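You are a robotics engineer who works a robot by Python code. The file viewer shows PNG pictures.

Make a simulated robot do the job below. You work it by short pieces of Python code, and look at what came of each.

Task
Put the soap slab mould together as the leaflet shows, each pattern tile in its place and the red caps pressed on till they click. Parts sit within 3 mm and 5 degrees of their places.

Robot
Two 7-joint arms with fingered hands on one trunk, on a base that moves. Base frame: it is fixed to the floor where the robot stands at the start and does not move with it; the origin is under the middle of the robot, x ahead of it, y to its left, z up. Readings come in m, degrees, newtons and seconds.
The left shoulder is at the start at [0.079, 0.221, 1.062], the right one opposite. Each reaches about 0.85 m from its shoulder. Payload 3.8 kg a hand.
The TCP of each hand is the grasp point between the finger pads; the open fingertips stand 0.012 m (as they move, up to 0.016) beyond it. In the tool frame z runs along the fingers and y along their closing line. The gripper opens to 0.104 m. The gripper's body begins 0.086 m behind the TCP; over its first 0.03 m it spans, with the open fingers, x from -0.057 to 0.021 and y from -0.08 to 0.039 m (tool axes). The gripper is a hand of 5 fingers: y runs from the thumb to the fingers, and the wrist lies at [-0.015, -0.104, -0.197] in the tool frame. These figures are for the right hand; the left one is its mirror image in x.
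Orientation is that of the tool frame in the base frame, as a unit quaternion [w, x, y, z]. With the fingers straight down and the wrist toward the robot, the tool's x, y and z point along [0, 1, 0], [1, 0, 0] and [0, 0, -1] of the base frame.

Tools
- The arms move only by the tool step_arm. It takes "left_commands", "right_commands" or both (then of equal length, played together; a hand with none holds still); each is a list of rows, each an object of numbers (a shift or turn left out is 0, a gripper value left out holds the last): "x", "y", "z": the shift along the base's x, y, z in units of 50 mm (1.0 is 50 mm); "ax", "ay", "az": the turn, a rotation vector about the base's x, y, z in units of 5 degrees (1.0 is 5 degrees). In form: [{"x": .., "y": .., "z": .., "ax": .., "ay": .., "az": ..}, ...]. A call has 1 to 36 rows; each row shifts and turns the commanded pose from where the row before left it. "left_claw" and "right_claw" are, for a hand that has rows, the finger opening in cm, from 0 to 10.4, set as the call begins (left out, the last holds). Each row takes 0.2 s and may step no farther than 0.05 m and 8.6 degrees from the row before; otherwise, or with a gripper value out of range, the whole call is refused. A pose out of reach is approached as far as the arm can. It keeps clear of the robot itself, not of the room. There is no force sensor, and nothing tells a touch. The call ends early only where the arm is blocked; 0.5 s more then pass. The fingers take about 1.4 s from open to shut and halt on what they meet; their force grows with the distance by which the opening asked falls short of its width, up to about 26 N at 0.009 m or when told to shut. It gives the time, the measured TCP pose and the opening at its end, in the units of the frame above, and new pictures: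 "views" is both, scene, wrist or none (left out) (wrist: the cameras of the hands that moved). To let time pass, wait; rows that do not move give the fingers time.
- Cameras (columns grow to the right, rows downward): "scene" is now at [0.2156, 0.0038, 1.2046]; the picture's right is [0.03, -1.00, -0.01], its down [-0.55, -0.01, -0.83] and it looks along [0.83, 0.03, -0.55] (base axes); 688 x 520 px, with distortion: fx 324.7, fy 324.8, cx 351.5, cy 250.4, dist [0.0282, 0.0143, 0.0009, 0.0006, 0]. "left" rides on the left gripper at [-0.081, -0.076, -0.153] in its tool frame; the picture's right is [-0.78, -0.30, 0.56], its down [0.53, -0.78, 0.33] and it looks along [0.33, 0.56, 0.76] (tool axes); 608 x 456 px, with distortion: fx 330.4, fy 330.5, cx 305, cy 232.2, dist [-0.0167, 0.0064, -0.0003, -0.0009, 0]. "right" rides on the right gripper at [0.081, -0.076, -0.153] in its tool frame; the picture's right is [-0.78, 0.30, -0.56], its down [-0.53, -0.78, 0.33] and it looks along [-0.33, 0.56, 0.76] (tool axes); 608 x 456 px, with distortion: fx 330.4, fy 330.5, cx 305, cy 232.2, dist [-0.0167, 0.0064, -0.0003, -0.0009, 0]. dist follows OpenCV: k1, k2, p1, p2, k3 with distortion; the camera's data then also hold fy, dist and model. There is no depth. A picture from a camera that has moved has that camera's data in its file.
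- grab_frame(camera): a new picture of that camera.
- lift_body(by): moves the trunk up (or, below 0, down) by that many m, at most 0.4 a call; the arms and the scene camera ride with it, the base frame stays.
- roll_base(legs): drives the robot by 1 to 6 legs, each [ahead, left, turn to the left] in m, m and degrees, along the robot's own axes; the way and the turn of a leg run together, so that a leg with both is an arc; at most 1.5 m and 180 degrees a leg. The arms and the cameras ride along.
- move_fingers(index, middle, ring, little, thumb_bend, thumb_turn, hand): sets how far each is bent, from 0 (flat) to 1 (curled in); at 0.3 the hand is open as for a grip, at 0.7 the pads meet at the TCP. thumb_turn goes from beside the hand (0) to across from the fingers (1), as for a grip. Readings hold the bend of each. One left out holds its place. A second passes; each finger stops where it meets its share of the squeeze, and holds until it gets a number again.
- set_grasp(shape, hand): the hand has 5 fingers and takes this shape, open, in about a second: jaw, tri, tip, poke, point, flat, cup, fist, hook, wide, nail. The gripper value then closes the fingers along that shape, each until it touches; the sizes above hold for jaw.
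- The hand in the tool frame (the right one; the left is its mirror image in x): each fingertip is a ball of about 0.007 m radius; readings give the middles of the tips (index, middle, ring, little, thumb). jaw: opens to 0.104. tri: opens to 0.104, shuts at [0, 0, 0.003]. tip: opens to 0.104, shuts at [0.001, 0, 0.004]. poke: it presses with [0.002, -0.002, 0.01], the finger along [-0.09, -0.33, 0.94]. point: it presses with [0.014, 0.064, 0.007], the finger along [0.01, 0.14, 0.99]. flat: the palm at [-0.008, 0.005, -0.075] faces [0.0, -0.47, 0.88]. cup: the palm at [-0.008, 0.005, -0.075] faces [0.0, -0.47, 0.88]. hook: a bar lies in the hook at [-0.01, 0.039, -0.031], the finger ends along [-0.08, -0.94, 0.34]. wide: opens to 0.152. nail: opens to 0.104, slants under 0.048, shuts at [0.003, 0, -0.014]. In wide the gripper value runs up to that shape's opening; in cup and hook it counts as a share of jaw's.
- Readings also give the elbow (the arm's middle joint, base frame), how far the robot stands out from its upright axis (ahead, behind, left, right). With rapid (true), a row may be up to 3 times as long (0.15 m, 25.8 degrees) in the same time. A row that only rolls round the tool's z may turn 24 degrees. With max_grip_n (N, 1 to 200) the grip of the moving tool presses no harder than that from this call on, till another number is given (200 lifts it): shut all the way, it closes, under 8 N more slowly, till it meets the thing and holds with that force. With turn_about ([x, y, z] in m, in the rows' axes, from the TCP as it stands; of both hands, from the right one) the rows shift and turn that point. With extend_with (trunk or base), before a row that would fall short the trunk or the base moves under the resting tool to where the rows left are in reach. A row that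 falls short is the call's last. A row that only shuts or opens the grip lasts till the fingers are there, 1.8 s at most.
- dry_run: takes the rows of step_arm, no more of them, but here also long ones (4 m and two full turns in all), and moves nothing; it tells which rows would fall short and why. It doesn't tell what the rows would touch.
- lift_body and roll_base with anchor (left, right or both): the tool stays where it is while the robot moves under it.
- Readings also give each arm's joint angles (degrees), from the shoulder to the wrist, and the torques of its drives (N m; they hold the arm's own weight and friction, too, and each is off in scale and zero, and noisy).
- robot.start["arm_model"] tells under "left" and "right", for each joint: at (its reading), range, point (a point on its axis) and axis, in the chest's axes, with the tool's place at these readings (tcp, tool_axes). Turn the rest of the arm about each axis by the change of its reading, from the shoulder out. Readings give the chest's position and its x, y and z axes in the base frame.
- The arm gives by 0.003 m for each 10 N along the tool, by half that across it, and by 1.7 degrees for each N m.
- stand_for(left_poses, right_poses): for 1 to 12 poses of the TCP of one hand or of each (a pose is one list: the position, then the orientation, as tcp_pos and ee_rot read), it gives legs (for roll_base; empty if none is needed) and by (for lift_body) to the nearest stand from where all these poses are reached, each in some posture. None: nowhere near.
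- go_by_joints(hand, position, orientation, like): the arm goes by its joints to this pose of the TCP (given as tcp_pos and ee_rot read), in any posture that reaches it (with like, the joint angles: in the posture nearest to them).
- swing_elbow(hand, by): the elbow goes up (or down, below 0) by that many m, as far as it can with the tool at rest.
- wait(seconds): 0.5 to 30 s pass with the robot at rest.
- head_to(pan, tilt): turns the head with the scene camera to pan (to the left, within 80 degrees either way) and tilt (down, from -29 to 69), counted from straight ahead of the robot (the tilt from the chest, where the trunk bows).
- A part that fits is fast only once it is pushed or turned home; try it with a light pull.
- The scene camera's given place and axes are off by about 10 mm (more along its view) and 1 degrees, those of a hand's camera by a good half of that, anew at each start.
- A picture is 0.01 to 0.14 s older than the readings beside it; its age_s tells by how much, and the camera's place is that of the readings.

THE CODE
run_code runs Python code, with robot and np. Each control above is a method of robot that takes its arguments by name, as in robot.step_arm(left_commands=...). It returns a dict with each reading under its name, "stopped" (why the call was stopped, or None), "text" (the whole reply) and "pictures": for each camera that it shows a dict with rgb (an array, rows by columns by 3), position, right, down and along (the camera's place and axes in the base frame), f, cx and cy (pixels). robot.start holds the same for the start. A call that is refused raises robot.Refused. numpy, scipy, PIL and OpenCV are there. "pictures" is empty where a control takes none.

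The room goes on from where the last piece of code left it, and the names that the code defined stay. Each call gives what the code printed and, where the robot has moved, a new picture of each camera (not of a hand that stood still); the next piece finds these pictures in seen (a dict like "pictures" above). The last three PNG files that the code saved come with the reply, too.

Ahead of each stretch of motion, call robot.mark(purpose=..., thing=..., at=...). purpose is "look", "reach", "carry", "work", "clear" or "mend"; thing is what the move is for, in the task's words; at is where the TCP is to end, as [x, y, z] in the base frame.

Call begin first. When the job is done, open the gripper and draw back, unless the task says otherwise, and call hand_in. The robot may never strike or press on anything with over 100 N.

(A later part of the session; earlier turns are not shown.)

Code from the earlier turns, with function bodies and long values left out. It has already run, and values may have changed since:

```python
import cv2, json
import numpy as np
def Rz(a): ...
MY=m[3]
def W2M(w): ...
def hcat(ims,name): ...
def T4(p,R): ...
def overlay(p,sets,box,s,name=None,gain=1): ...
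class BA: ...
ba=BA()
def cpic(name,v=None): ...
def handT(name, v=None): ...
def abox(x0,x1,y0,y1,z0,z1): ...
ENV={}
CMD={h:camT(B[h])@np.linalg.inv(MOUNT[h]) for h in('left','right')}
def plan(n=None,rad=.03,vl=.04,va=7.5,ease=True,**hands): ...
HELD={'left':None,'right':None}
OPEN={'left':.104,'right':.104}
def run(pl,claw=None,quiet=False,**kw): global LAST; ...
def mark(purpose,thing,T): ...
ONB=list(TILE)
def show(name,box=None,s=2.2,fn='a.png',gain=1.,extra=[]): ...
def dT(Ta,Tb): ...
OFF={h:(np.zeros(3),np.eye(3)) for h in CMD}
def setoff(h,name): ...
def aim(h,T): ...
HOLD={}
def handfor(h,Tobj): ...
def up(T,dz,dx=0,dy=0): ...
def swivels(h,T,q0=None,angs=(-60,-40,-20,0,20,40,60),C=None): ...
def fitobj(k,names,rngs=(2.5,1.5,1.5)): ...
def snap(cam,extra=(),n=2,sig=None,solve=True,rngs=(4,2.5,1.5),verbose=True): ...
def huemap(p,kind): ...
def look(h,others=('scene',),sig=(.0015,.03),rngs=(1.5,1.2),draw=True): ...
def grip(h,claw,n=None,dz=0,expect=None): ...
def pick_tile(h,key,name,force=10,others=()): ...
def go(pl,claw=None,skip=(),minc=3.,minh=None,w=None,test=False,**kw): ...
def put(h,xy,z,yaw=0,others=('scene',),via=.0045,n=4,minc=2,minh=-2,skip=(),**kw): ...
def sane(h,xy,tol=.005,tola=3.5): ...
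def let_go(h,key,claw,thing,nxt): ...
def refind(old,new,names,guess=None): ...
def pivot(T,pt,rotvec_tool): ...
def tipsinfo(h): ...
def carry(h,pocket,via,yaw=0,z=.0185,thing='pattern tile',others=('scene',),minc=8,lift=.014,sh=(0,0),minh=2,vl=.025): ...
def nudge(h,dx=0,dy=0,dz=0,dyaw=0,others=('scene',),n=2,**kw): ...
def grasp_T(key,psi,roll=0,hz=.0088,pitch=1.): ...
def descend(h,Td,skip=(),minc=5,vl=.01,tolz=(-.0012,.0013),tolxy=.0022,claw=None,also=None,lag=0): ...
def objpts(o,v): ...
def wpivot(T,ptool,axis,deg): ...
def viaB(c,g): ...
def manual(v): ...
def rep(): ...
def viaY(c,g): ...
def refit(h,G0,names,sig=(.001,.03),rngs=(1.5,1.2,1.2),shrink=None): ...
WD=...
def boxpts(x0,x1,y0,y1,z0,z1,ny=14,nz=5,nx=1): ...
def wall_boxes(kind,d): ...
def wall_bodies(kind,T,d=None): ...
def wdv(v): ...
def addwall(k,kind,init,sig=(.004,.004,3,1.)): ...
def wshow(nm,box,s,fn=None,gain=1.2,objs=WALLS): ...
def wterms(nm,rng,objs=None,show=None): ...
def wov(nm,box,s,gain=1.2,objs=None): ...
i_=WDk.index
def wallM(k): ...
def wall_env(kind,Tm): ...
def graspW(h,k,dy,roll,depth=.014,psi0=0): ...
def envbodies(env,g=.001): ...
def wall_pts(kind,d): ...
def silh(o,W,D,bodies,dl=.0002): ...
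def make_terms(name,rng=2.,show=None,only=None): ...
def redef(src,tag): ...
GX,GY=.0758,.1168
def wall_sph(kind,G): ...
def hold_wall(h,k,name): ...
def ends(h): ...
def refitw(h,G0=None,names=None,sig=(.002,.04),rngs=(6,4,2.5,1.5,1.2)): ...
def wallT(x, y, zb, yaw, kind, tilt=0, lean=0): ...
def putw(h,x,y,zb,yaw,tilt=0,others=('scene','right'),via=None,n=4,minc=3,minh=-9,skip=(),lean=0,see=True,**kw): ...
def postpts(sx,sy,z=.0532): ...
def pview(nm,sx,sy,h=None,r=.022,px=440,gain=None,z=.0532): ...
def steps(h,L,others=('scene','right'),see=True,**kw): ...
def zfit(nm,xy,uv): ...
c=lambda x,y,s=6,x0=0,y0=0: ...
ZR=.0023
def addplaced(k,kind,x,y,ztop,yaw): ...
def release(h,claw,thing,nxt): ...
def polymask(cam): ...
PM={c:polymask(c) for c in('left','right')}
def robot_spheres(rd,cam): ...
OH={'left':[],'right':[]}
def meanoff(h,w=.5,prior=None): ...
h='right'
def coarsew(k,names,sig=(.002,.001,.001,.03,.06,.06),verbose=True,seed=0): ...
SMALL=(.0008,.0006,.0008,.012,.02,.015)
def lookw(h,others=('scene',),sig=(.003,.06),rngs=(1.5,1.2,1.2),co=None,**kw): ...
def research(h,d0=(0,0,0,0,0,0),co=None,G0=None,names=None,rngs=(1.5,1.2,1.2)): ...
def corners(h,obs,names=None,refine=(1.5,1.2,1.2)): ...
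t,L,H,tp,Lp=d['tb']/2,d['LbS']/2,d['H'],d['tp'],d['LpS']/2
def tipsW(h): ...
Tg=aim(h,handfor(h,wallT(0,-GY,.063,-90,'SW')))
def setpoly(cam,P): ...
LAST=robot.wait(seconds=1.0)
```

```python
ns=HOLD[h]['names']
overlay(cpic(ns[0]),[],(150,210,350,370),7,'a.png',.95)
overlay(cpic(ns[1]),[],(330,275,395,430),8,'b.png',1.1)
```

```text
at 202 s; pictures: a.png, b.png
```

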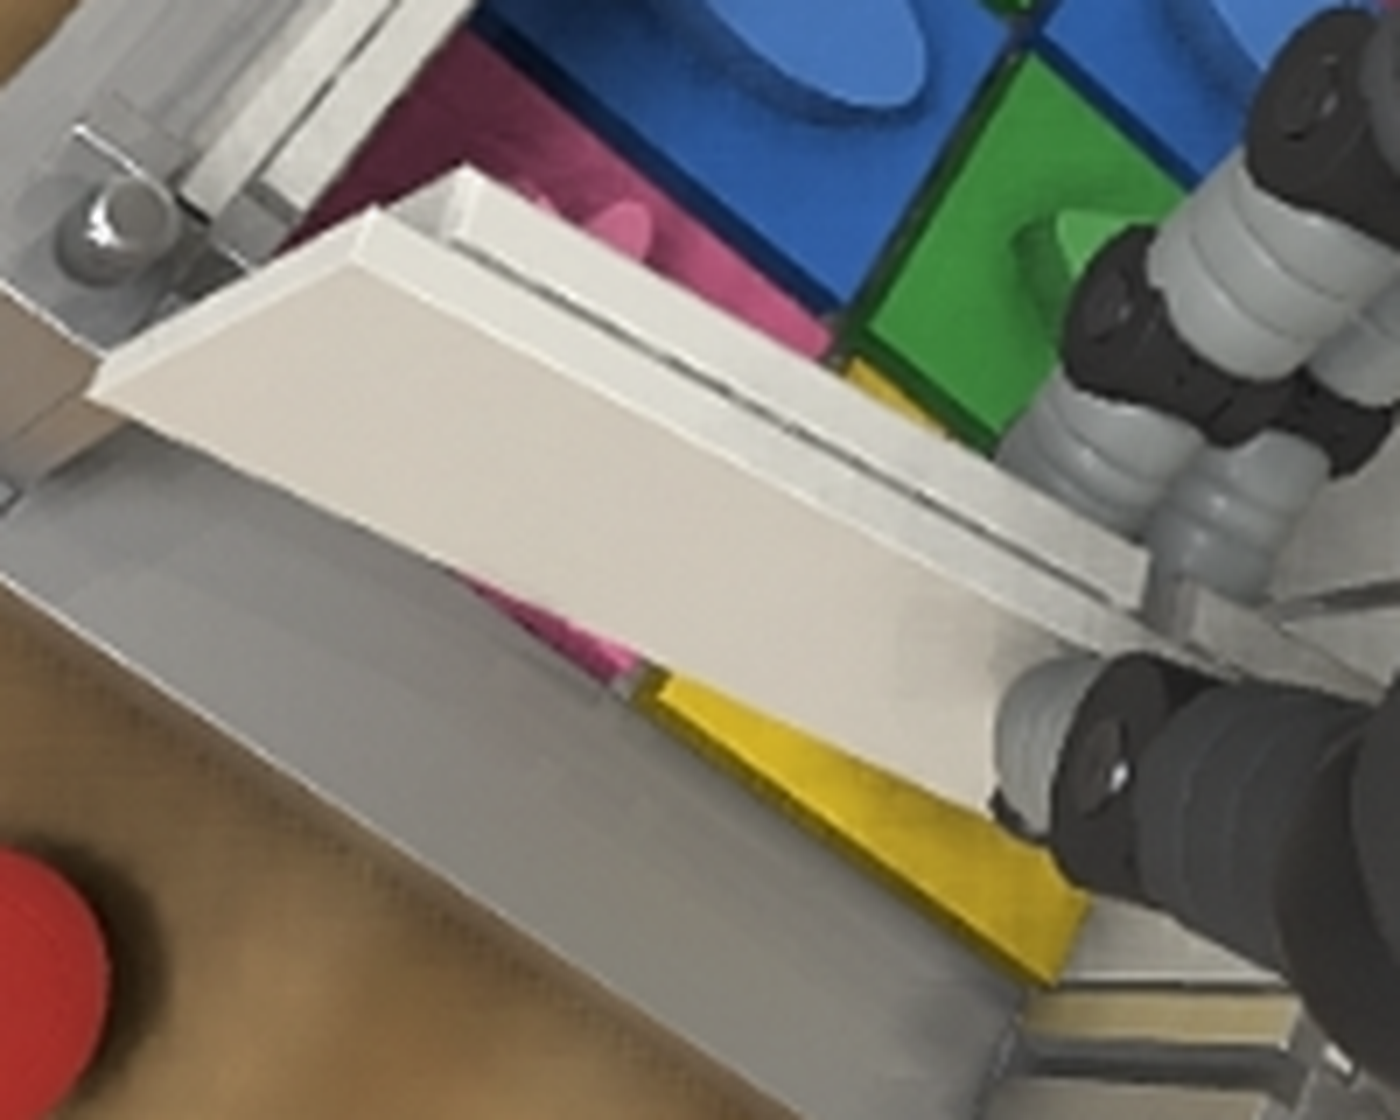

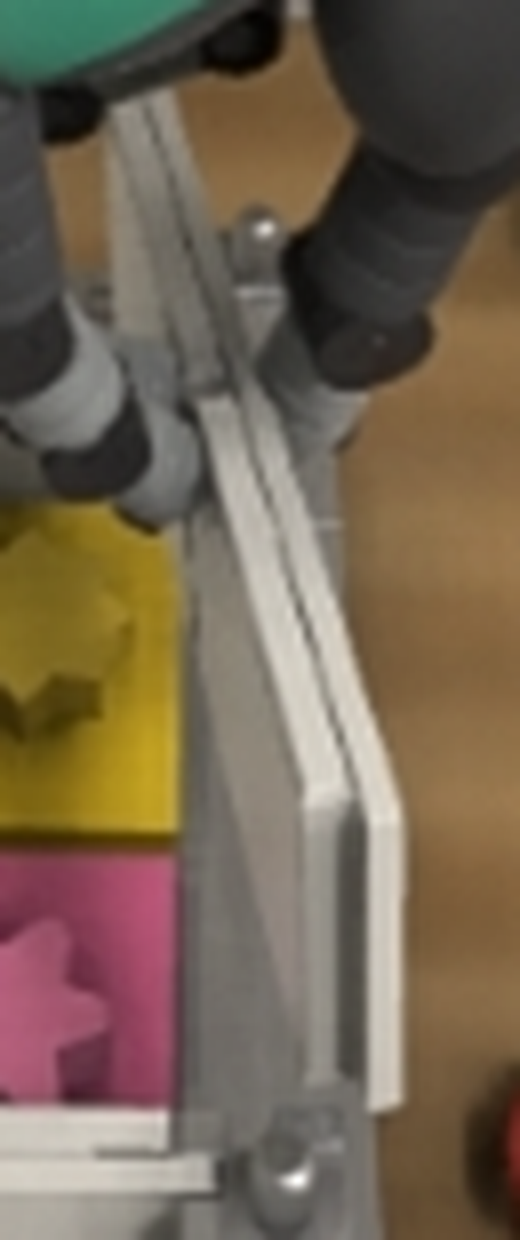

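```python
corners(h,[(0,(150,210),7,[((t,-L,0),(348,260)),((-t,-L,0),(375,207)),((t,-L,-H),(88,397)),((-t-tp,-Lp,0),(468,164)),((-t-tp,-.002,0),(1147,550))]),
 (1,(330,275),8,[((-t,-L,0),(370,825)),((t,-L,0),(403,818)),((-t,-L,-H),(370,1113)),((t,-L,-H),(403,1105)),((-t-tp,-Lp,0),(303,798)),((-t-tp,-.002,0),(197,400))])])
tipsW(h)
```

```text
corner res px [ 0.4  0.4  0.1  0.  -0.5 -0.1  0.  -0.7  1.2  0.9  0.1  0.3  0.6  0.3 -0.1  0.2  0.1  0.3  0.3  0.9 -1.1  0.2]
by corners [   0.1 -116.3  107.6] [-78.28  -1.43  -4.65]
[(74, np.float64(0.18)), (73, np.float64(0.13))]
slip mm [-0.1 -0.1  0.7] deg [ 0.7  0.1 -0. ] held at [   0.1 -116.3  108.3] ypr [-78.34  -1.31  -3.92]
hand-cmd [-0.3 -0.6 -0.5] [-0.05 -0.34 -0.28]
  end 1 bottom [  67.2 -103.7   53.3] top [  70.4 -101.9  103.4]
  end -1 bottom [ -73.4 -132.5   63.2] top [ -70.2 -130.6  113.2]
tips in part frame [[-13.1, -7.9, -6.7], [-13.6, 5.9, -6.7], [7.2, -1.3, -4.7]] open 0.0022
at 202 s; pictures: held.png
```

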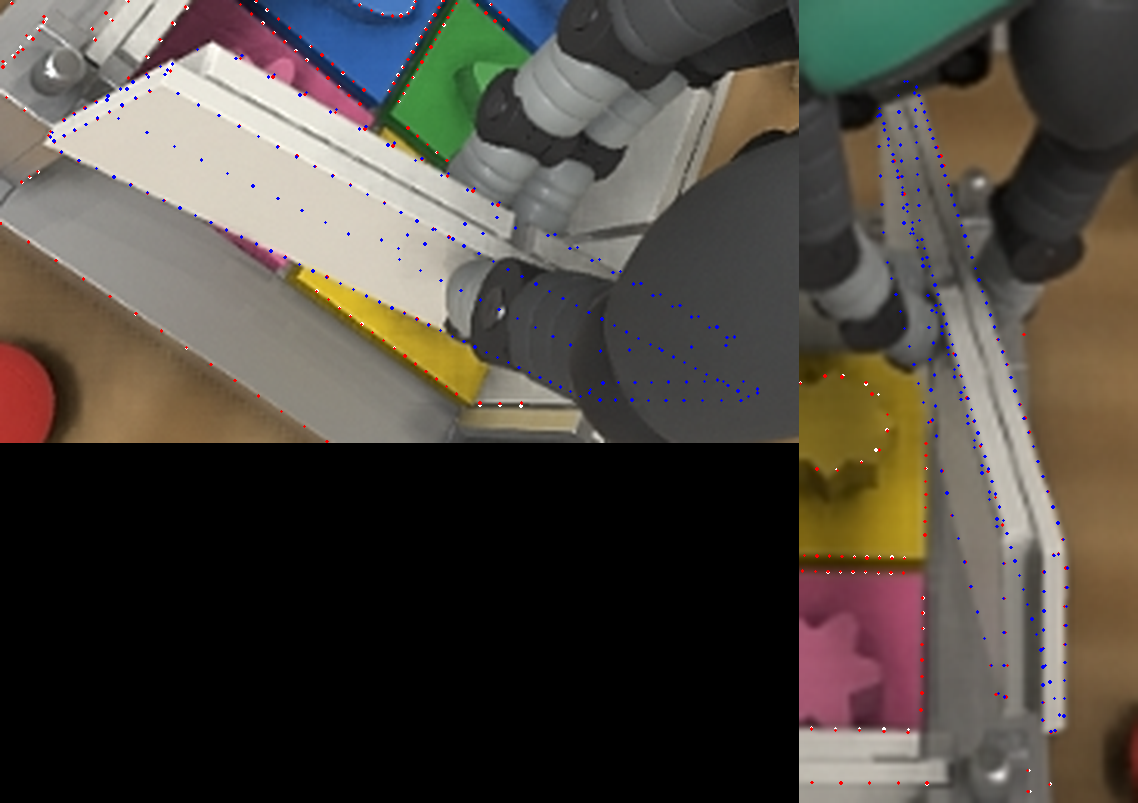

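```python
ENV['C3']=abox(-58,-28,-185,-155,-15,0)
OFF[h]=(Rz(MY)@np.array([0,-.0005,-.0005]),np.eye(3))
Tdown=aim(h,handfor(h,wallT(.012,-.206,-.015,-82,'SW')))
W_=[aim(h,handfor(h,wallT(.001,-.121,.068,-79,'SW',-1,-1))),aim(h,handfor(h,wallT(.008,-.165,.066,-80,'SW'))),aim(h,handfor(h,wallT(.012,-.203,.040,-82,'SW'))),up(Tdown,.020),up(Tdown,.006),Tdown]
go({h:W_},test=True)
swivels(h,Tdown,angs=(-20,0,20))
mark('mend','first short wall',Tdown)
go({h:W_},minc=3,minh=0,max_grip_n=10)
print(np.array(LAST['right_fingertips']),LAST['right_bend'])
hn=lookw(h,('scene',),co=(.002,.0015,.002,.04,.06,.1));tipsW(h)
```

```text
right 6 rows; hand (36.7, 'C3', 6) load (4.8, 'pinFR', 2) 
   -20 err 0.000 miss 0.000 [-197. -544.  140.] [ 79.  50. -58. 113.  96. -74. -39.]
   0 err 0.000 miss 0.000 [-200. -559.  222.] [106.  55. -90. 113. 110. -59. -43.]
   20 err 0.000 miss 0.000 [-205. -545.  304.] [ 134.   50. -122.  113.  129.  -45.  -53.]
right 6 rows; hand (36.7, 'C3', 6) load (4.8, 'pinFR', 2) 
right t 203.2 M [   9.7 -202.    33.1] err [-0.8 -2.2  0.5] [ 0.02 -0.19 -0.28] open 0.0026 elbow [-202. -558.  190.] q [94.4, 54.6, -76.2, 113.4, 104.2, -64.8, -40.6] chest z 1.0721
[[ 0.0082  0.0074  0.004 ]
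 [-0.0074  0.0077  0.0043]
 [-0.0251 -0.0044 -0.0667]
 [-0.0374 -0.0055 -0.0707]
 [-0.0005 -0.013   0.0019]] [0.69, 0.69, 1.0, 1.0, 0.69, 1.0]
r209 n 751 med 0.17 e [ 0.1 -0.8  0.2 -0.9  0.8 -1.3]
s210 n 1144 med 0.14 e [ 0.6 -0.2  0.3 -0.7 -1.3  0.5]
  coarse [0.2 0.2 0.3] [-0.   0.7 -5.2]
  r209 held pts 73 0.13
  s210 held pts 67 0.11
slip mm [-0.4  0.5 -0.2] deg [-0.3  0.3 -4.9] sd [0.11 0.1  0.24] [0.16 0.08 0.08]
held at [  11.2 -206.1   36. ] ypr [-87.04   0.25  -0.15]
hand-cmd [-1.2 -1.1  0.4] [-0.04 -0.14 -0.11]
  end 1 bottom [  82.9 -202.2  -14.4] top [  83.  -202.4   35.8]
  end -1 bottom [ -60.8 -209.6  -14. ] top [ -60.6 -209.8   36.1]
tips in part frame [[-12.7, -9.1, -8.1], [-12.8, 6.4, -6.5], [7.7, -1.1, -4.6]] open 0.0026
at 203 s; pictures: scene, right, held.png
```

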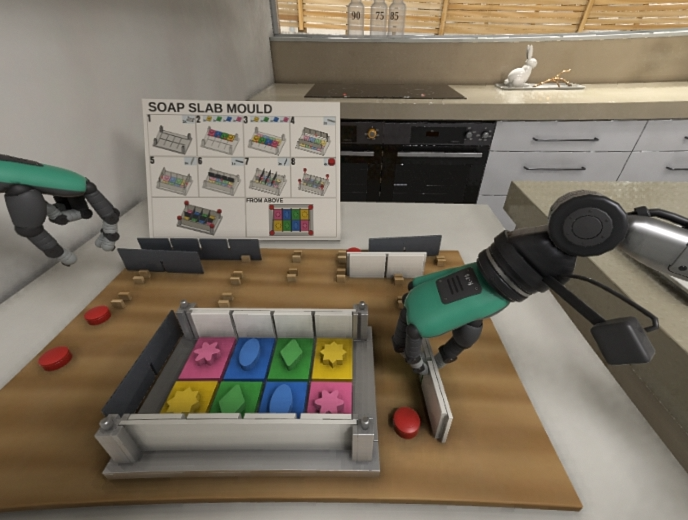

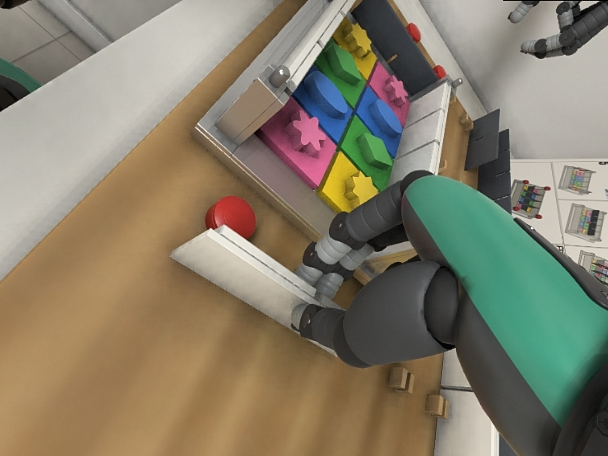

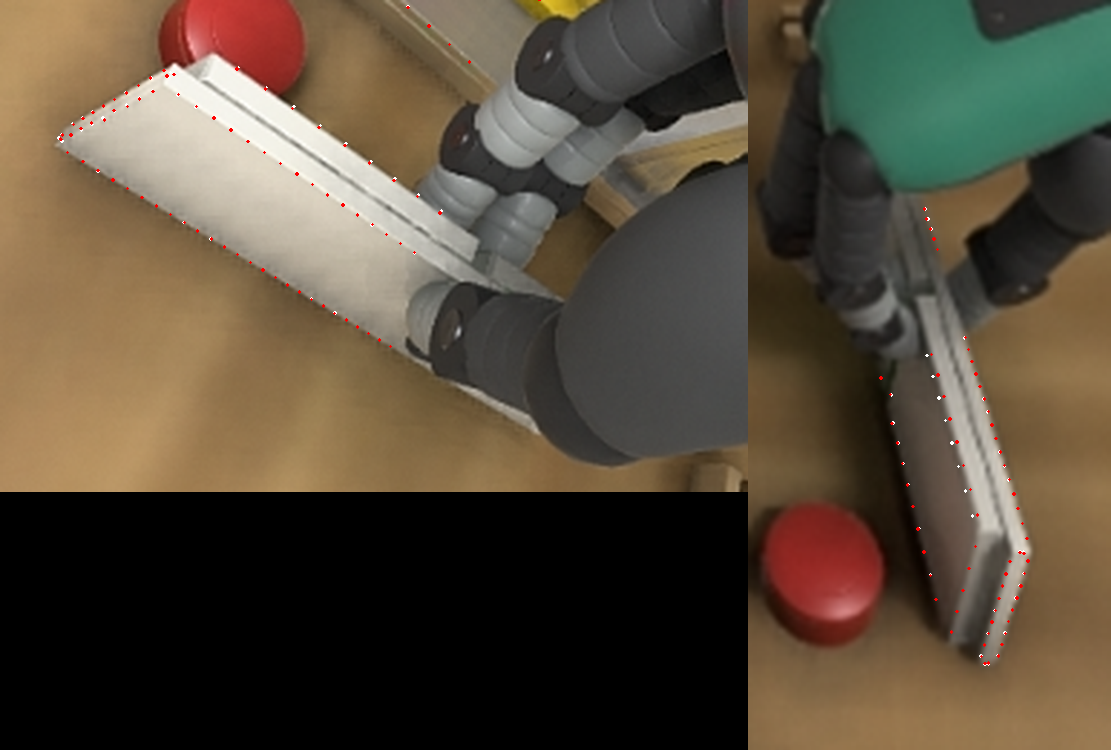

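```python
Tm=HOLD[h]['Tm'].copy()
grip(h,2.2);HELD[h]=None
for i in range(2):
    if LAST[h+'_opening']<.018: run({h:[CMD[h].copy()]*2})
OPEN[h]=.022
addwall('SW1b','SW',[Tm[0,3],Tm[1,3],-87,0],(.003,.003,3,.02));ONB.append('SW1b');ENV['SW1b']=wall_env('SW',wallM('SW1b'))
ONB.remove('SW1b');ns=[snap(c,['SW1b']) for c in('right','scene')];fitobj('SW1b',ns,(3,2,1.2,1.2));ONB.append('SW1b');ENV['SW1b']=wall_env('SW',wallM('SW1b'))
hcat([show(ns[0],(150,190,400,400),3,None,1.),show(ns[1],(390,320,480,450),5,None,1.1)],'a.png')
setoff(h,ns[0]);print(np.array(LAST['right_fingertips']))
```

```text
right t 204.7 M [   8.4 -201.8   30.5] err [-2.1 -2.  -2.1] [-0.11 -0.09 -0.17] open 0.0235 elbow [-201. -557.  188.] q [94.4, 54.6, -76.3, 113.4, 104.2, -64.8, -40.7] chest z 1.072
tips [0.0084 0.0185 0.0041] [-0.0091  0.0189  0.0042] [-0.0243 -0.0068 -0.0593] [ 0.0001 -0.0191  0.0035] [0.62, 0.61, 0.97, 0.97, 0.61, 1.0]
r211 n 670 med 0.15 e [-0.7  0.4  0.1  0.7 -0.5 -0.7]
s212 n 1151 med 0.14 e [ 0.6 -0.2  0.2 -0.6 -1.2  0.4]
SW1b [    11.2   -206.1 -87000. ] [0.] sd [   3.      3.   2999.99] [0.02] []
hand-cmd [-1.5 -1.3 -1. ] [-0.1  -0.04 -0.08]
[[ 0.0084  0.0185  0.0041]
 [-0.0091  0.0189  0.0042]
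 [-0.0243 -0.0068 -0.0593]
 [-0.0363 -0.0078 -0.0631]
 [ 0.0001 -0.0191  0.0035]]
at 205 s; pictures: scene, right, a.png
```

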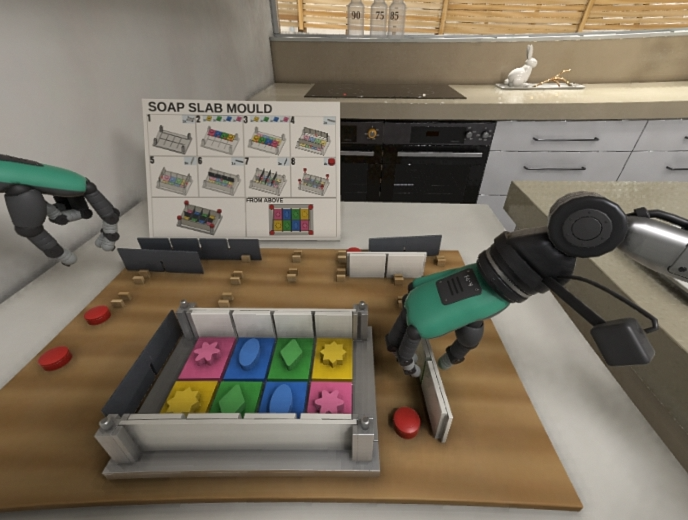

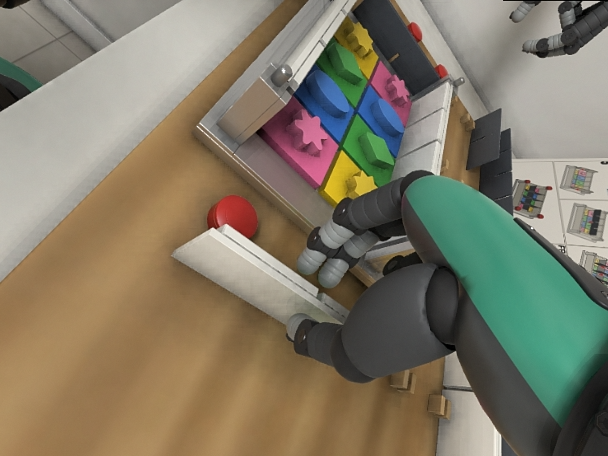

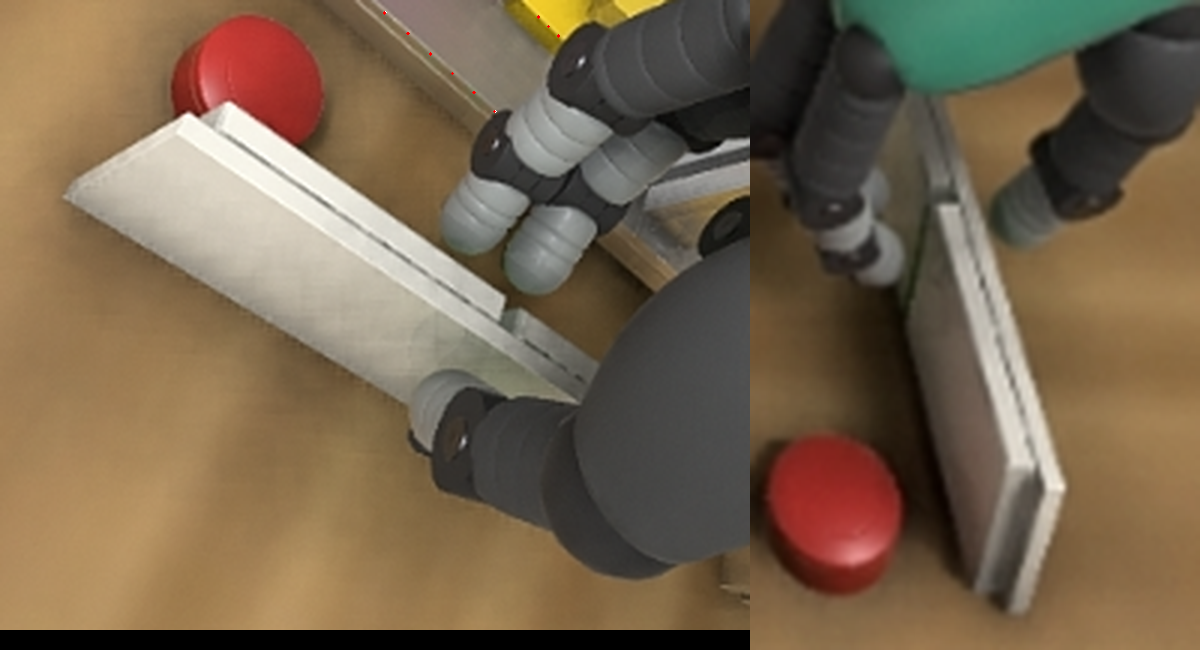

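```python
ONB.remove('SW1b');ENV.pop('SW1b');ns=[snap(c,['SW1b']) for c in('right','scene')];fitobj('SW1b',ns,(3,2,1.2,1.2));ONB.append('SW1b');ENV['SW1b']=wall_env('SW',wallM('SW1b'))
Tg=graspW('right','SW1b',0,-5,.017,psi0=90);Tg=Tg@T4([0,.001,0],np.eye(3));print(W2M(Tg[:3,3]))
OFF[h]=(Rz(MY)@np.array([-.0009,-.001,-.0005]),OFF[h][1])
go(plan(n=3,rad=0,ease=False,right=[aim(h,Tg)]),minc=3,skip=('SW1b',))
n=snap(h);d=dT(handT(n),Tg);print('at grasp',*d)
hcat([show(ns[0],(150,190,400,400),3,None,1.),show(n,(150,190,400,400),3,None,1.)],'a.png')
```

```text
r213 n 669 med 0.15 e [-0.7  0.3  0.1  0.6 -0.5 -0.8]
s214 n 1151 med 0.14 e [ 0.6 -0.2  0.2 -0.6 -1.2  0.4]
SW1b [    11.2   -206.1 -87030.4] [0.01] sd [ 0.06  0.06 72.36] [0.02] [np.float64(0.22), np.float64(0.13)]
[ 0.011  -0.2019  0.0196]
right 3 rows; hand (28.9, 'C3', 3) load (99, '', 0) 
right t 205.6 M [  11.1 -202.2   18.7] err [-0.8 -1.2 -1.3] [ 0.09 -0.18 -0.38] open 0.0235 elbow [-201. -557.  184.] q [92.5, 54.2, -76.4, 111.4, 105.6, -64.5, -43.2] chest z 1.072
r215 n 716 med 0.15 e [ 0.4 -0.2  0.  -0.2 -0.  -2.6]
at grasp [0.6 0.2 0. ] [ 0.13 -0.32 -0.37]
at 206 s; pictures: scene, right, a.png
```

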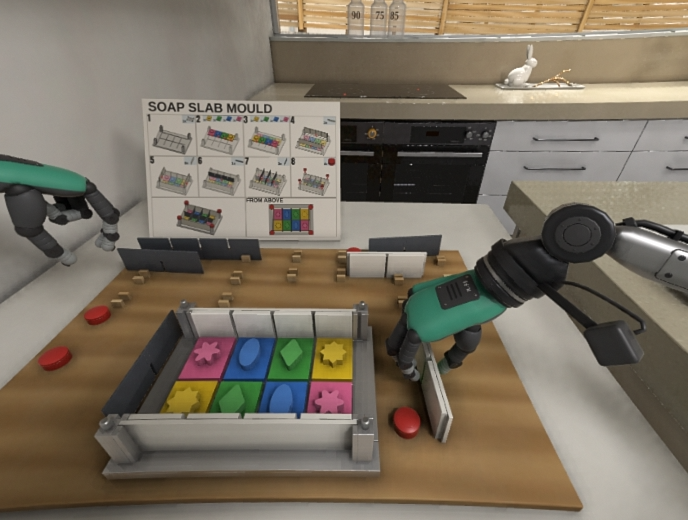

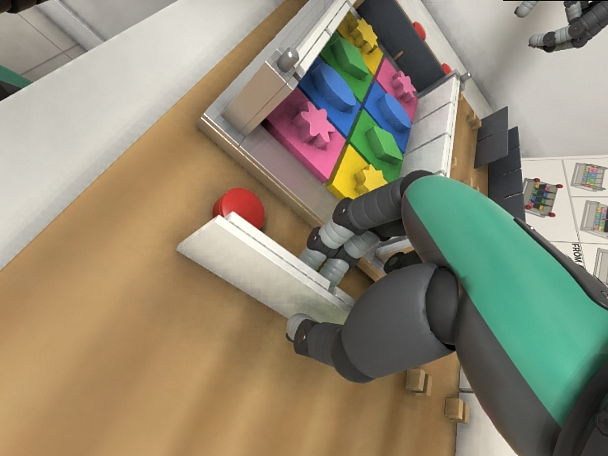

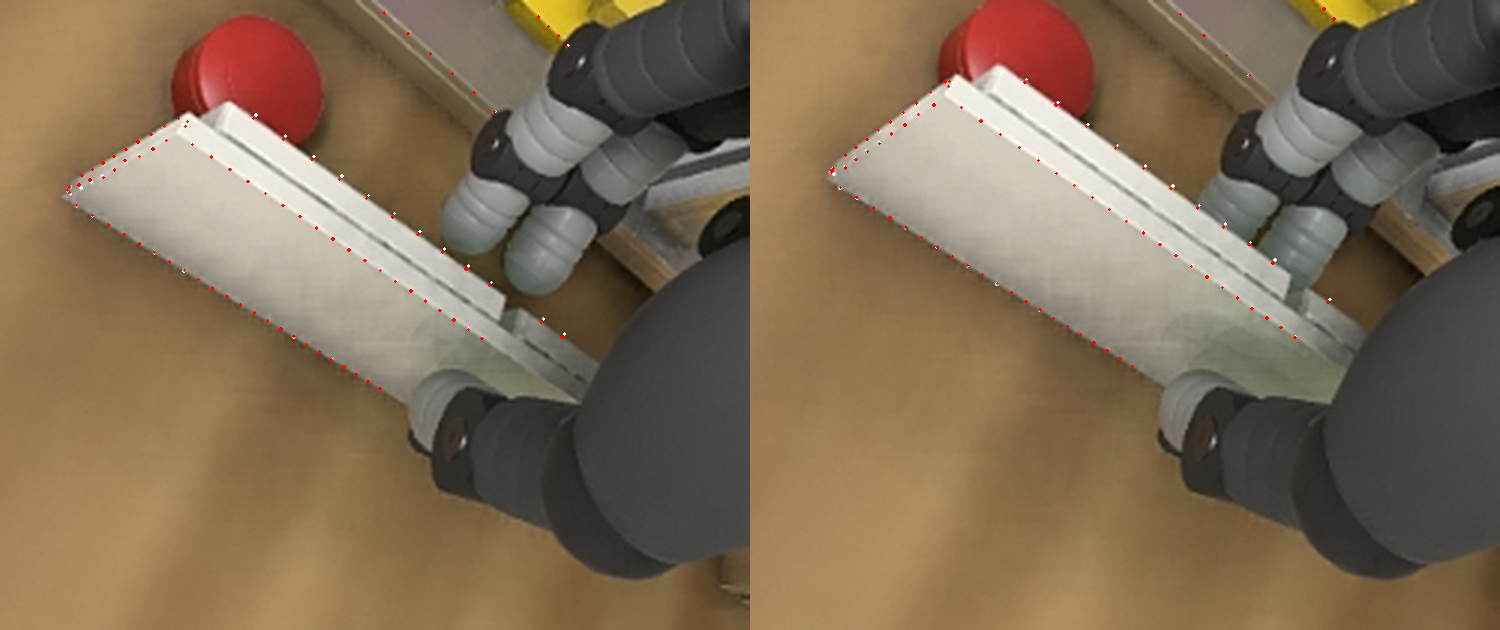

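```python
ba.v['wd'][i_('tp')]=.0061;WD.update(wdv(ba.v))
hold_wall(h,'SW1b',n)
r=grip(h,.6,n=200)
r=run({h:[CMD[h].copy()]*2});print(np.array(LAST['right_fingertips']),LAST['right_bend'])
hn=lookw(h,('scene',),co=(.002,.001,.001,.02,.06,.05));tipsW(h)
```

```text
right t 207.1 M [  11.2 -202.4   18.8] err [-0.7 -1.4 -1.2] [ 0.1  -0.3  -0.38] open 0.0097 elbow [-201. -557.  184.] q [92.5, 54.2, -76.4, 111.4, 105.6, -64.5, -43.1] chest z 1.072
tips [0.008  0.0103 0.0031] [-0.0092  0.0108  0.0034] [-0.0254 -0.0074 -0.0608] [ 0.0012 -0.0095  0.0021] [0.68, 0.69, 0.99, 1.0, 0.67, 1.0]
right t 208.0 M [  11.2 -202.4   18.8] err [-0.7 -1.4 -1.2] [ 0.1  -0.3  -0.38] open 0.01 elbow [-201. -557.  184.] q [92.5, 54.2, -76.4, 111.4, 105.5, -64.5, -43.1] chest z 1.072
[[ 0.0086  0.0108  0.0036]
 [-0.0092  0.0108  0.0034]
 [-0.024  -0.0045 -0.0656]
 [-0.0366 -0.0064 -0.0704]
 [ 0.     -0.0103  0.0021]] [0.68, 0.69, 1.0, 1.0, 0.66, 1.0]
r216 n 735 med 0.16 e [ 0.4 -0.1 -0.   0.1  0.3 -2.3]
s217 n 1166 med 0.13 e [ 0.5 -0.1  0.1 -0.4 -1.1  0.4]
  coarse [-1.4 -0.7  0.1] [ 0.1 -1.5 -4.6]
  r216 held pts 53 0.11
  s217 held pts 74 0.13
slip mm [-1.9 -0.5 -0.1] deg [ 0.  -1.7 -4.2] sd [0.12 0.09 0.21] [0.15 0.09 0.09]
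held at [  10.6 -204.4   36.6] ypr [-91.28  -1.68   0.13]
hand-cmd [-0.3 -1.  -0.4] [ 0.04 -0.41 -0.46]
  end 1 bottom [  82.6 -207.5  -13.4] top [  82.6 -206.    36.8]
  end -1 bottom [ -61.2 -204.3  -13.7] top [ -61.3 -202.9   36.5]
tips in part frame [[-13.4, -8.1, -20.9], [-14.5, 9.6, -19.0], [7.1, 1.8, -19.3]] open 0.01
at 208 s; pictures: scene, right, held.png
```

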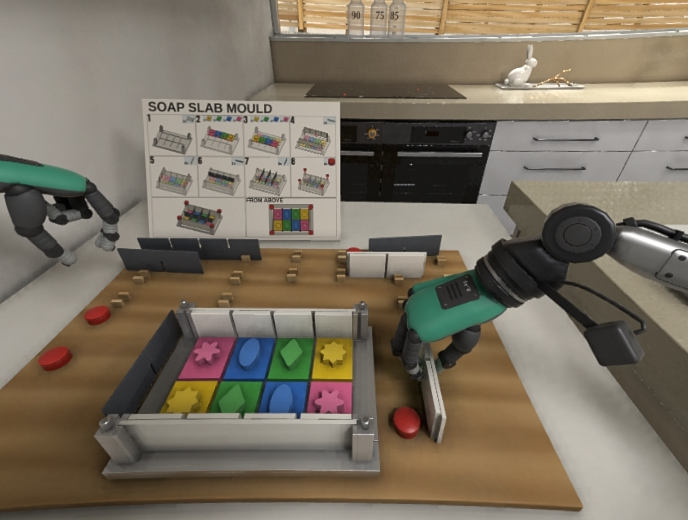

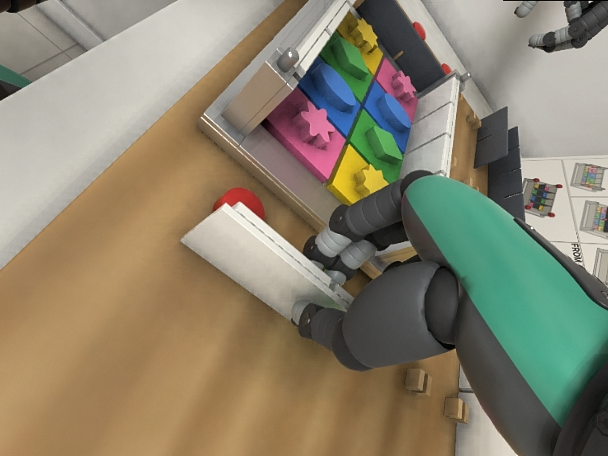

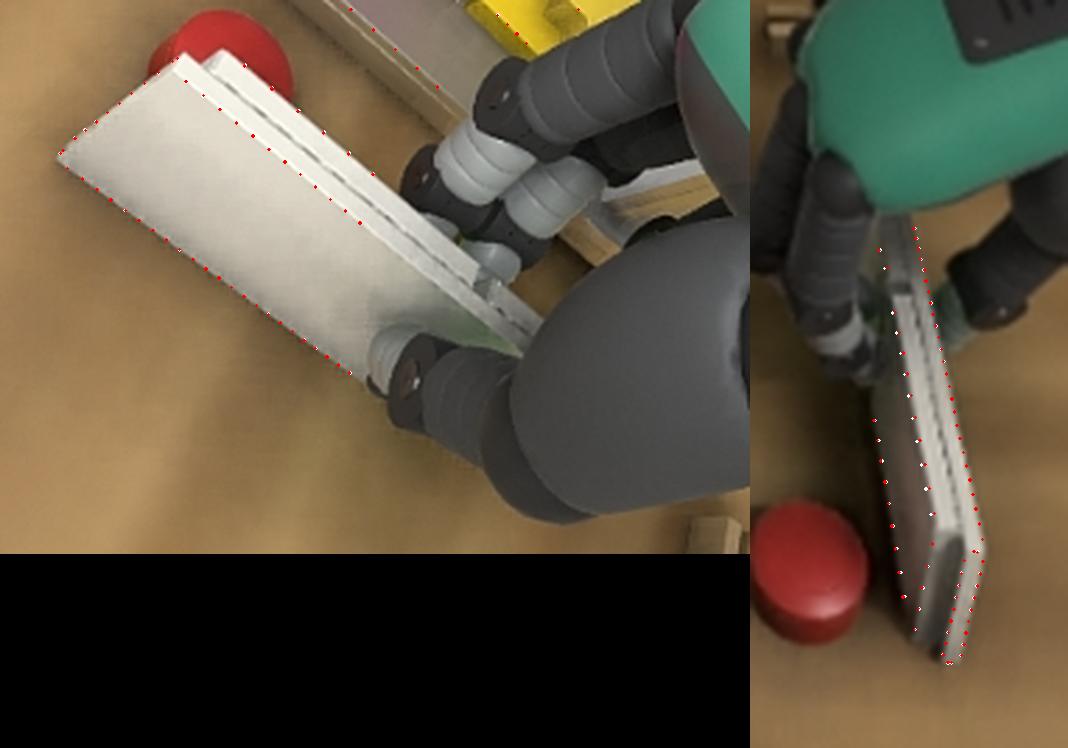

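```python
mark('carry','first short wall',handfor(h,wallT(0,-GY,ZR,-90,'SW')))
OFF[h]=(Rz(MY)@np.array([-.0002,-.0008,-.0005]),OFF[h][1])
W_=[up(CMD[h],.03),aim(h,handfor(h,wallT(.006,-.18,.072,-90.5,'SW'))),aim(h,handfor(h,wallT(0,-.128,.076,-90,'SW'))),aim(h,handfor(h,wallT(0,-GY,.068,-90,'SW')))]
go(plan(right=W_,rad=.025,vl=.03),minc=3,minh=3)
print(np.array(LAST['right_fingertips']),LAST['right_bend'])
hn=lookw(h,('scene',),co=(.002,.001,.001,.02,.05,.05));tipsW(h)
```

```text
right 7 rows; hand (32.2, 'C3', 1) load (6.1, 'pinFR', 7) 
right t 209.8 M [   0.5 -114.7  100.4] err [-0.6 -1.8 -1.4] [ 0.    0.22 -0.07] open 0.0101 elbow [-150. -505.  219.] q [103.3, 40.2, -75.7, 107.7, 108.3, -67.0, -30.6] chest z 1.0711
[[ 0.0086  0.0108  0.0036]
 [-0.0086  0.0094  0.0041]
 [-0.0253 -0.0045 -0.0656]
 [-0.0366 -0.0063 -0.0706]
 [ 0.     -0.0103  0.0021]] [0.68, 0.68, 1.0, 1.0, 0.66, 1.0]
r218 n 612 med 0.12 e [ 0.1 -1.4  0.4  0.1 -0.9 -1. ]
s219 n 958 med 0.12 e [ 0.4  0.1 -0.2  0.  -0.6  0.3]
  coarse [ 0.3 -0.2  0.9] [-0.  -0.9  0.7]
  r218 held pts 57 0.12
  s219 held pts 73 0.16
slip mm [ 0.1 -0.   1. ] deg [-0.1 -1.   0.9] sd [0.11 0.1  0.21] [0.17 0.09 0.08]
held at [  -0.7 -116.3  118.4] ypr [-88.76  -0.98  -0.58]
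hand-cmd [-1.  -0.2 -1.3] [ 0.06  0.06 -0.1 ]
  end 1 bottom [  70.8 -115.6   67.5] top [  71.2 -114.7  117.6]
  end -1 bottom [ -73.1 -118.7   68.9] top [ -72.6 -117.8  119.1]
tips in part frame [[-14.0, -7.8, -21.6], [-13.5, 9.5, -20.6], [6.7, 1.7, -20.4]] open 0.0101
at 210 s; pictures: scene, right, held.png
```

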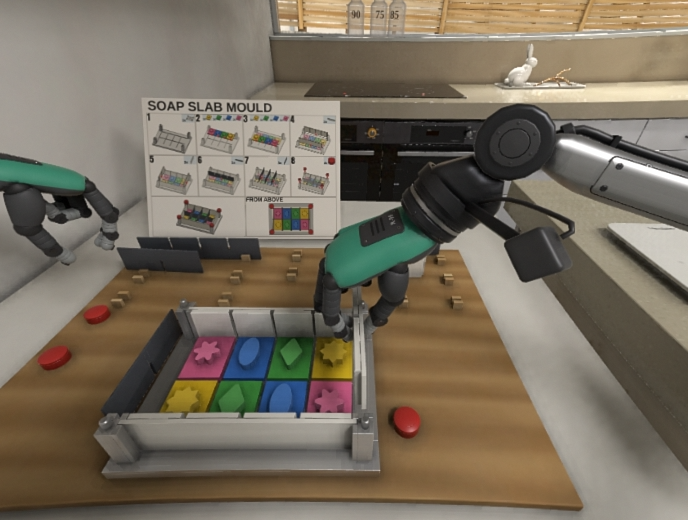

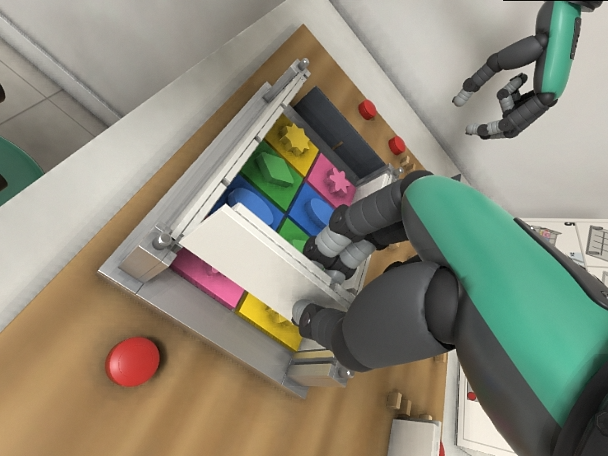

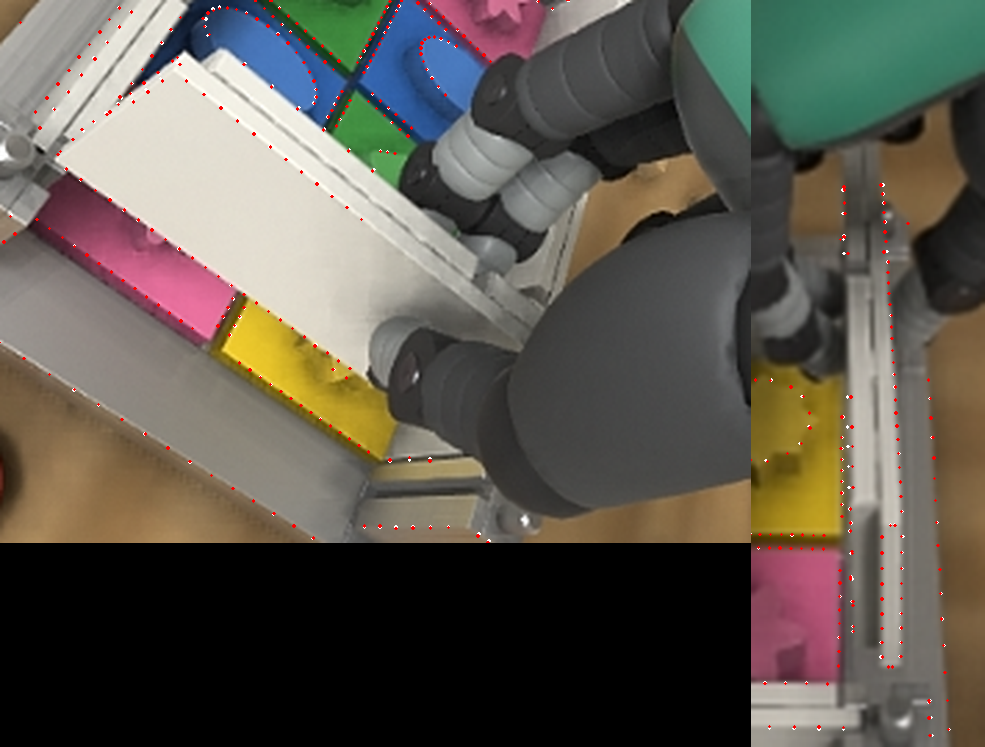

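```python
OH['right']=[];meanoff('right',prior=(-.4,-.6,-.7))
hn=putw(h,0,-GY,.0565,-90,others=('scene',),via=.005,n=4,co=SMALL);tipsW(h)
ns=HOLD[h]['names'];hcat([pview(ns[0],-1,-1,h),pview(ns[0],1,-1,h),pview(ns[1],-1,-1,h),pview(ns[1],1,-1,h)],'a.png')
```

```text
aim off [-0.7 -0.4 -1. ]
right 4 rows; hand (56.9, 'LW2p', 4) load (2.8, 'pinFR', 3) 
right t 211.1 M [   1.1 -115.    88.2] err [-0.6 -2.1 -1.7] [-0.03 -0.    0.04] open 0.0101 elbow [-148. -508.  210.] q [101.7, 41.6, -76.2, 109.5, 106.2, -64.5, -29.8] chest z 1.0711
r220 n 631 med 0.13 e [-2.4 -1.2 -0.6  1.1  1.  -0.8]
s221 n 949 med 0.11 e [ 0.4 -0.  -0.2 -0.1 -0.6  0.4]
  coarse [ 0.2 -0.1  0. ] [ 0.1  0.1 -0.2]
  r220 held pts 56 0.09
  s221 held pts 73 0.17
slip mm [ 0.2 -0.1  0.4] deg [ 0.2  0.  -0.1] sd [0.11 0.09 0.2 ] [0.16 0.08 0.08]
held at [  -0.4 -117.1  106.5] ypr [-90.08  -0.11   0.2 ]
hand-cmd [-1.  -0.5 -1.6] [-0.09  0.05 -0.11]
  end 1 bottom [  71.7 -117.3   56.5] top [  71.5 -117.2  106.7]
  end -1 bottom [ -72.2 -117.1   56. ] top [ -72.3 -117.   106.2]
tips in part frame [[-14.2, -7.8, -22.0], [-13.7, 9.5, -21.0], [6.5, 1.8, -20.7]] open 0.0101
at 211 s; pictures: scene, right, held.png, a.png
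```

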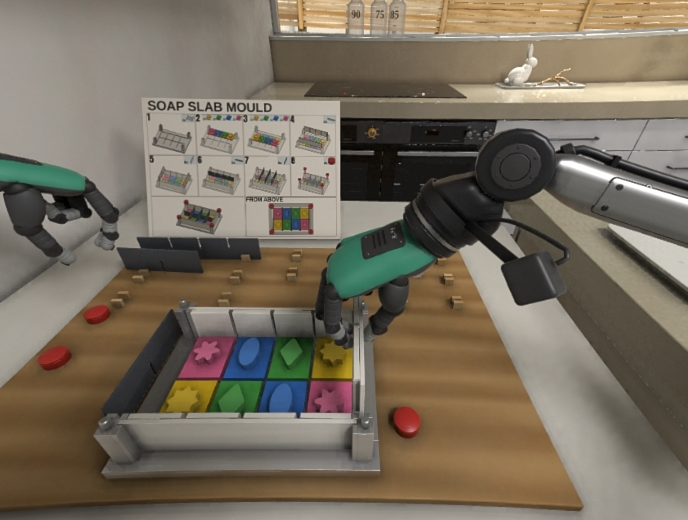

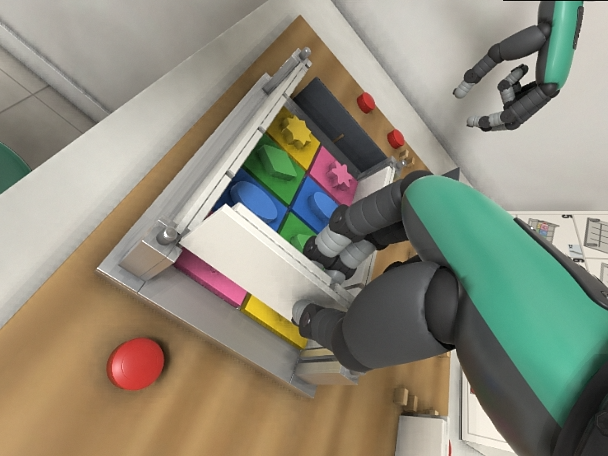

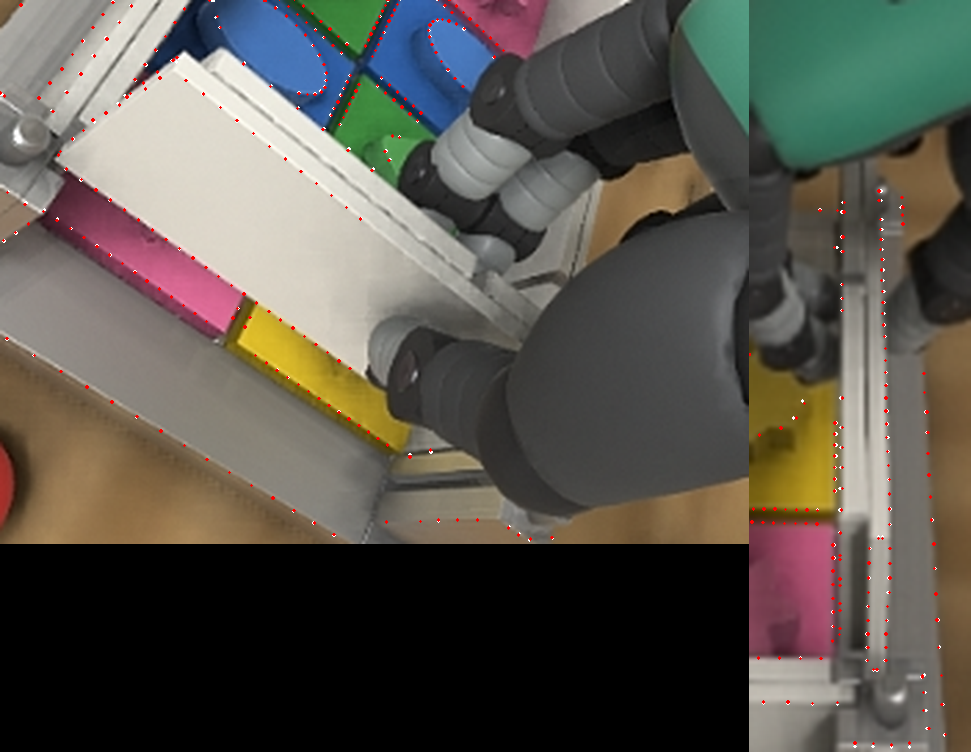

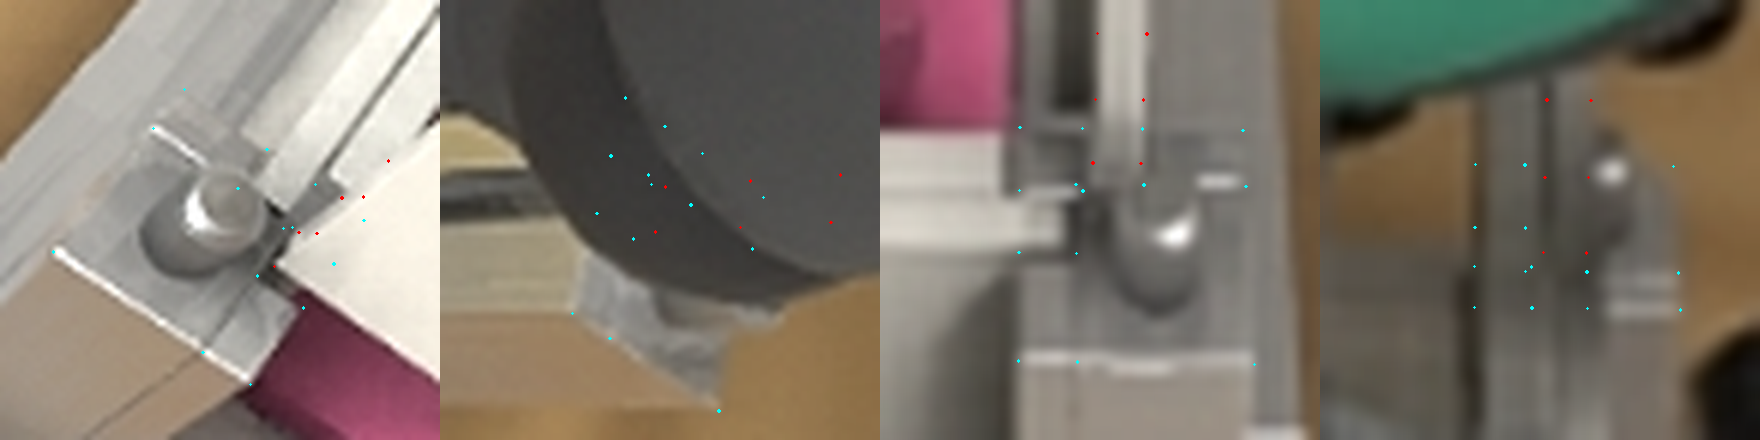

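```python
hn=steps(h,[(.3,.4,-1.5),(0,.1,-1.5),(0,0,-1.5),(0,0,-1.5)],others=('scene',),co=SMALL);tipsW(h)
```

```text
right t 212.2 M [   3.  -113.9   82.6] err [ 1.  -1.4 -1.3] [-0.02  0.   -0.19] open 0.0101 elbow [-152. -510.  207.] q [101.1, 41.5, -76.5, 109.4, 105.7, -64.0, -30.1] chest z 1.0711
r222 n 644 med 0.13 e [ 0.1 -0.8  0.3 -1.   0.9 -0.5]
s223 n 945 med 0.12 e [ 0.4  0.  -0.1 -0.2 -0.6  0.5]
  coarse [ 0.1 -0.1 -0.1] [-0.1  0.  -0.2]
  r222 held pts 53 0.11
  s223 held pts 86 0.23
slip mm [0.1 0.  0.1] deg [-0.1 -0.1 -0.1] sd [0.11 0.08 0.22] [0.19 0.09 0.08]
held at [   0.7 -116.9  100.9] ypr [-90.17  -0.17   0.12]
hand-cmd [-0.2 -0.8 -1.3] [-0.1   0.04 -0.11]
  end 1 bottom [  72.7 -117.3   50.8] top [  72.6 -117.1  101. ]
  end -1 bottom [ -71.1 -116.8   50.6] top [ -71.2 -116.7  100.8]
tips in part frame [[-14.2, -7.8, -22.1], [-13.7, 9.5, -21.1], [6.4, 1.8, -20.9]] open 0.0101
at 212 s; pictures: scene, right, held.png
```

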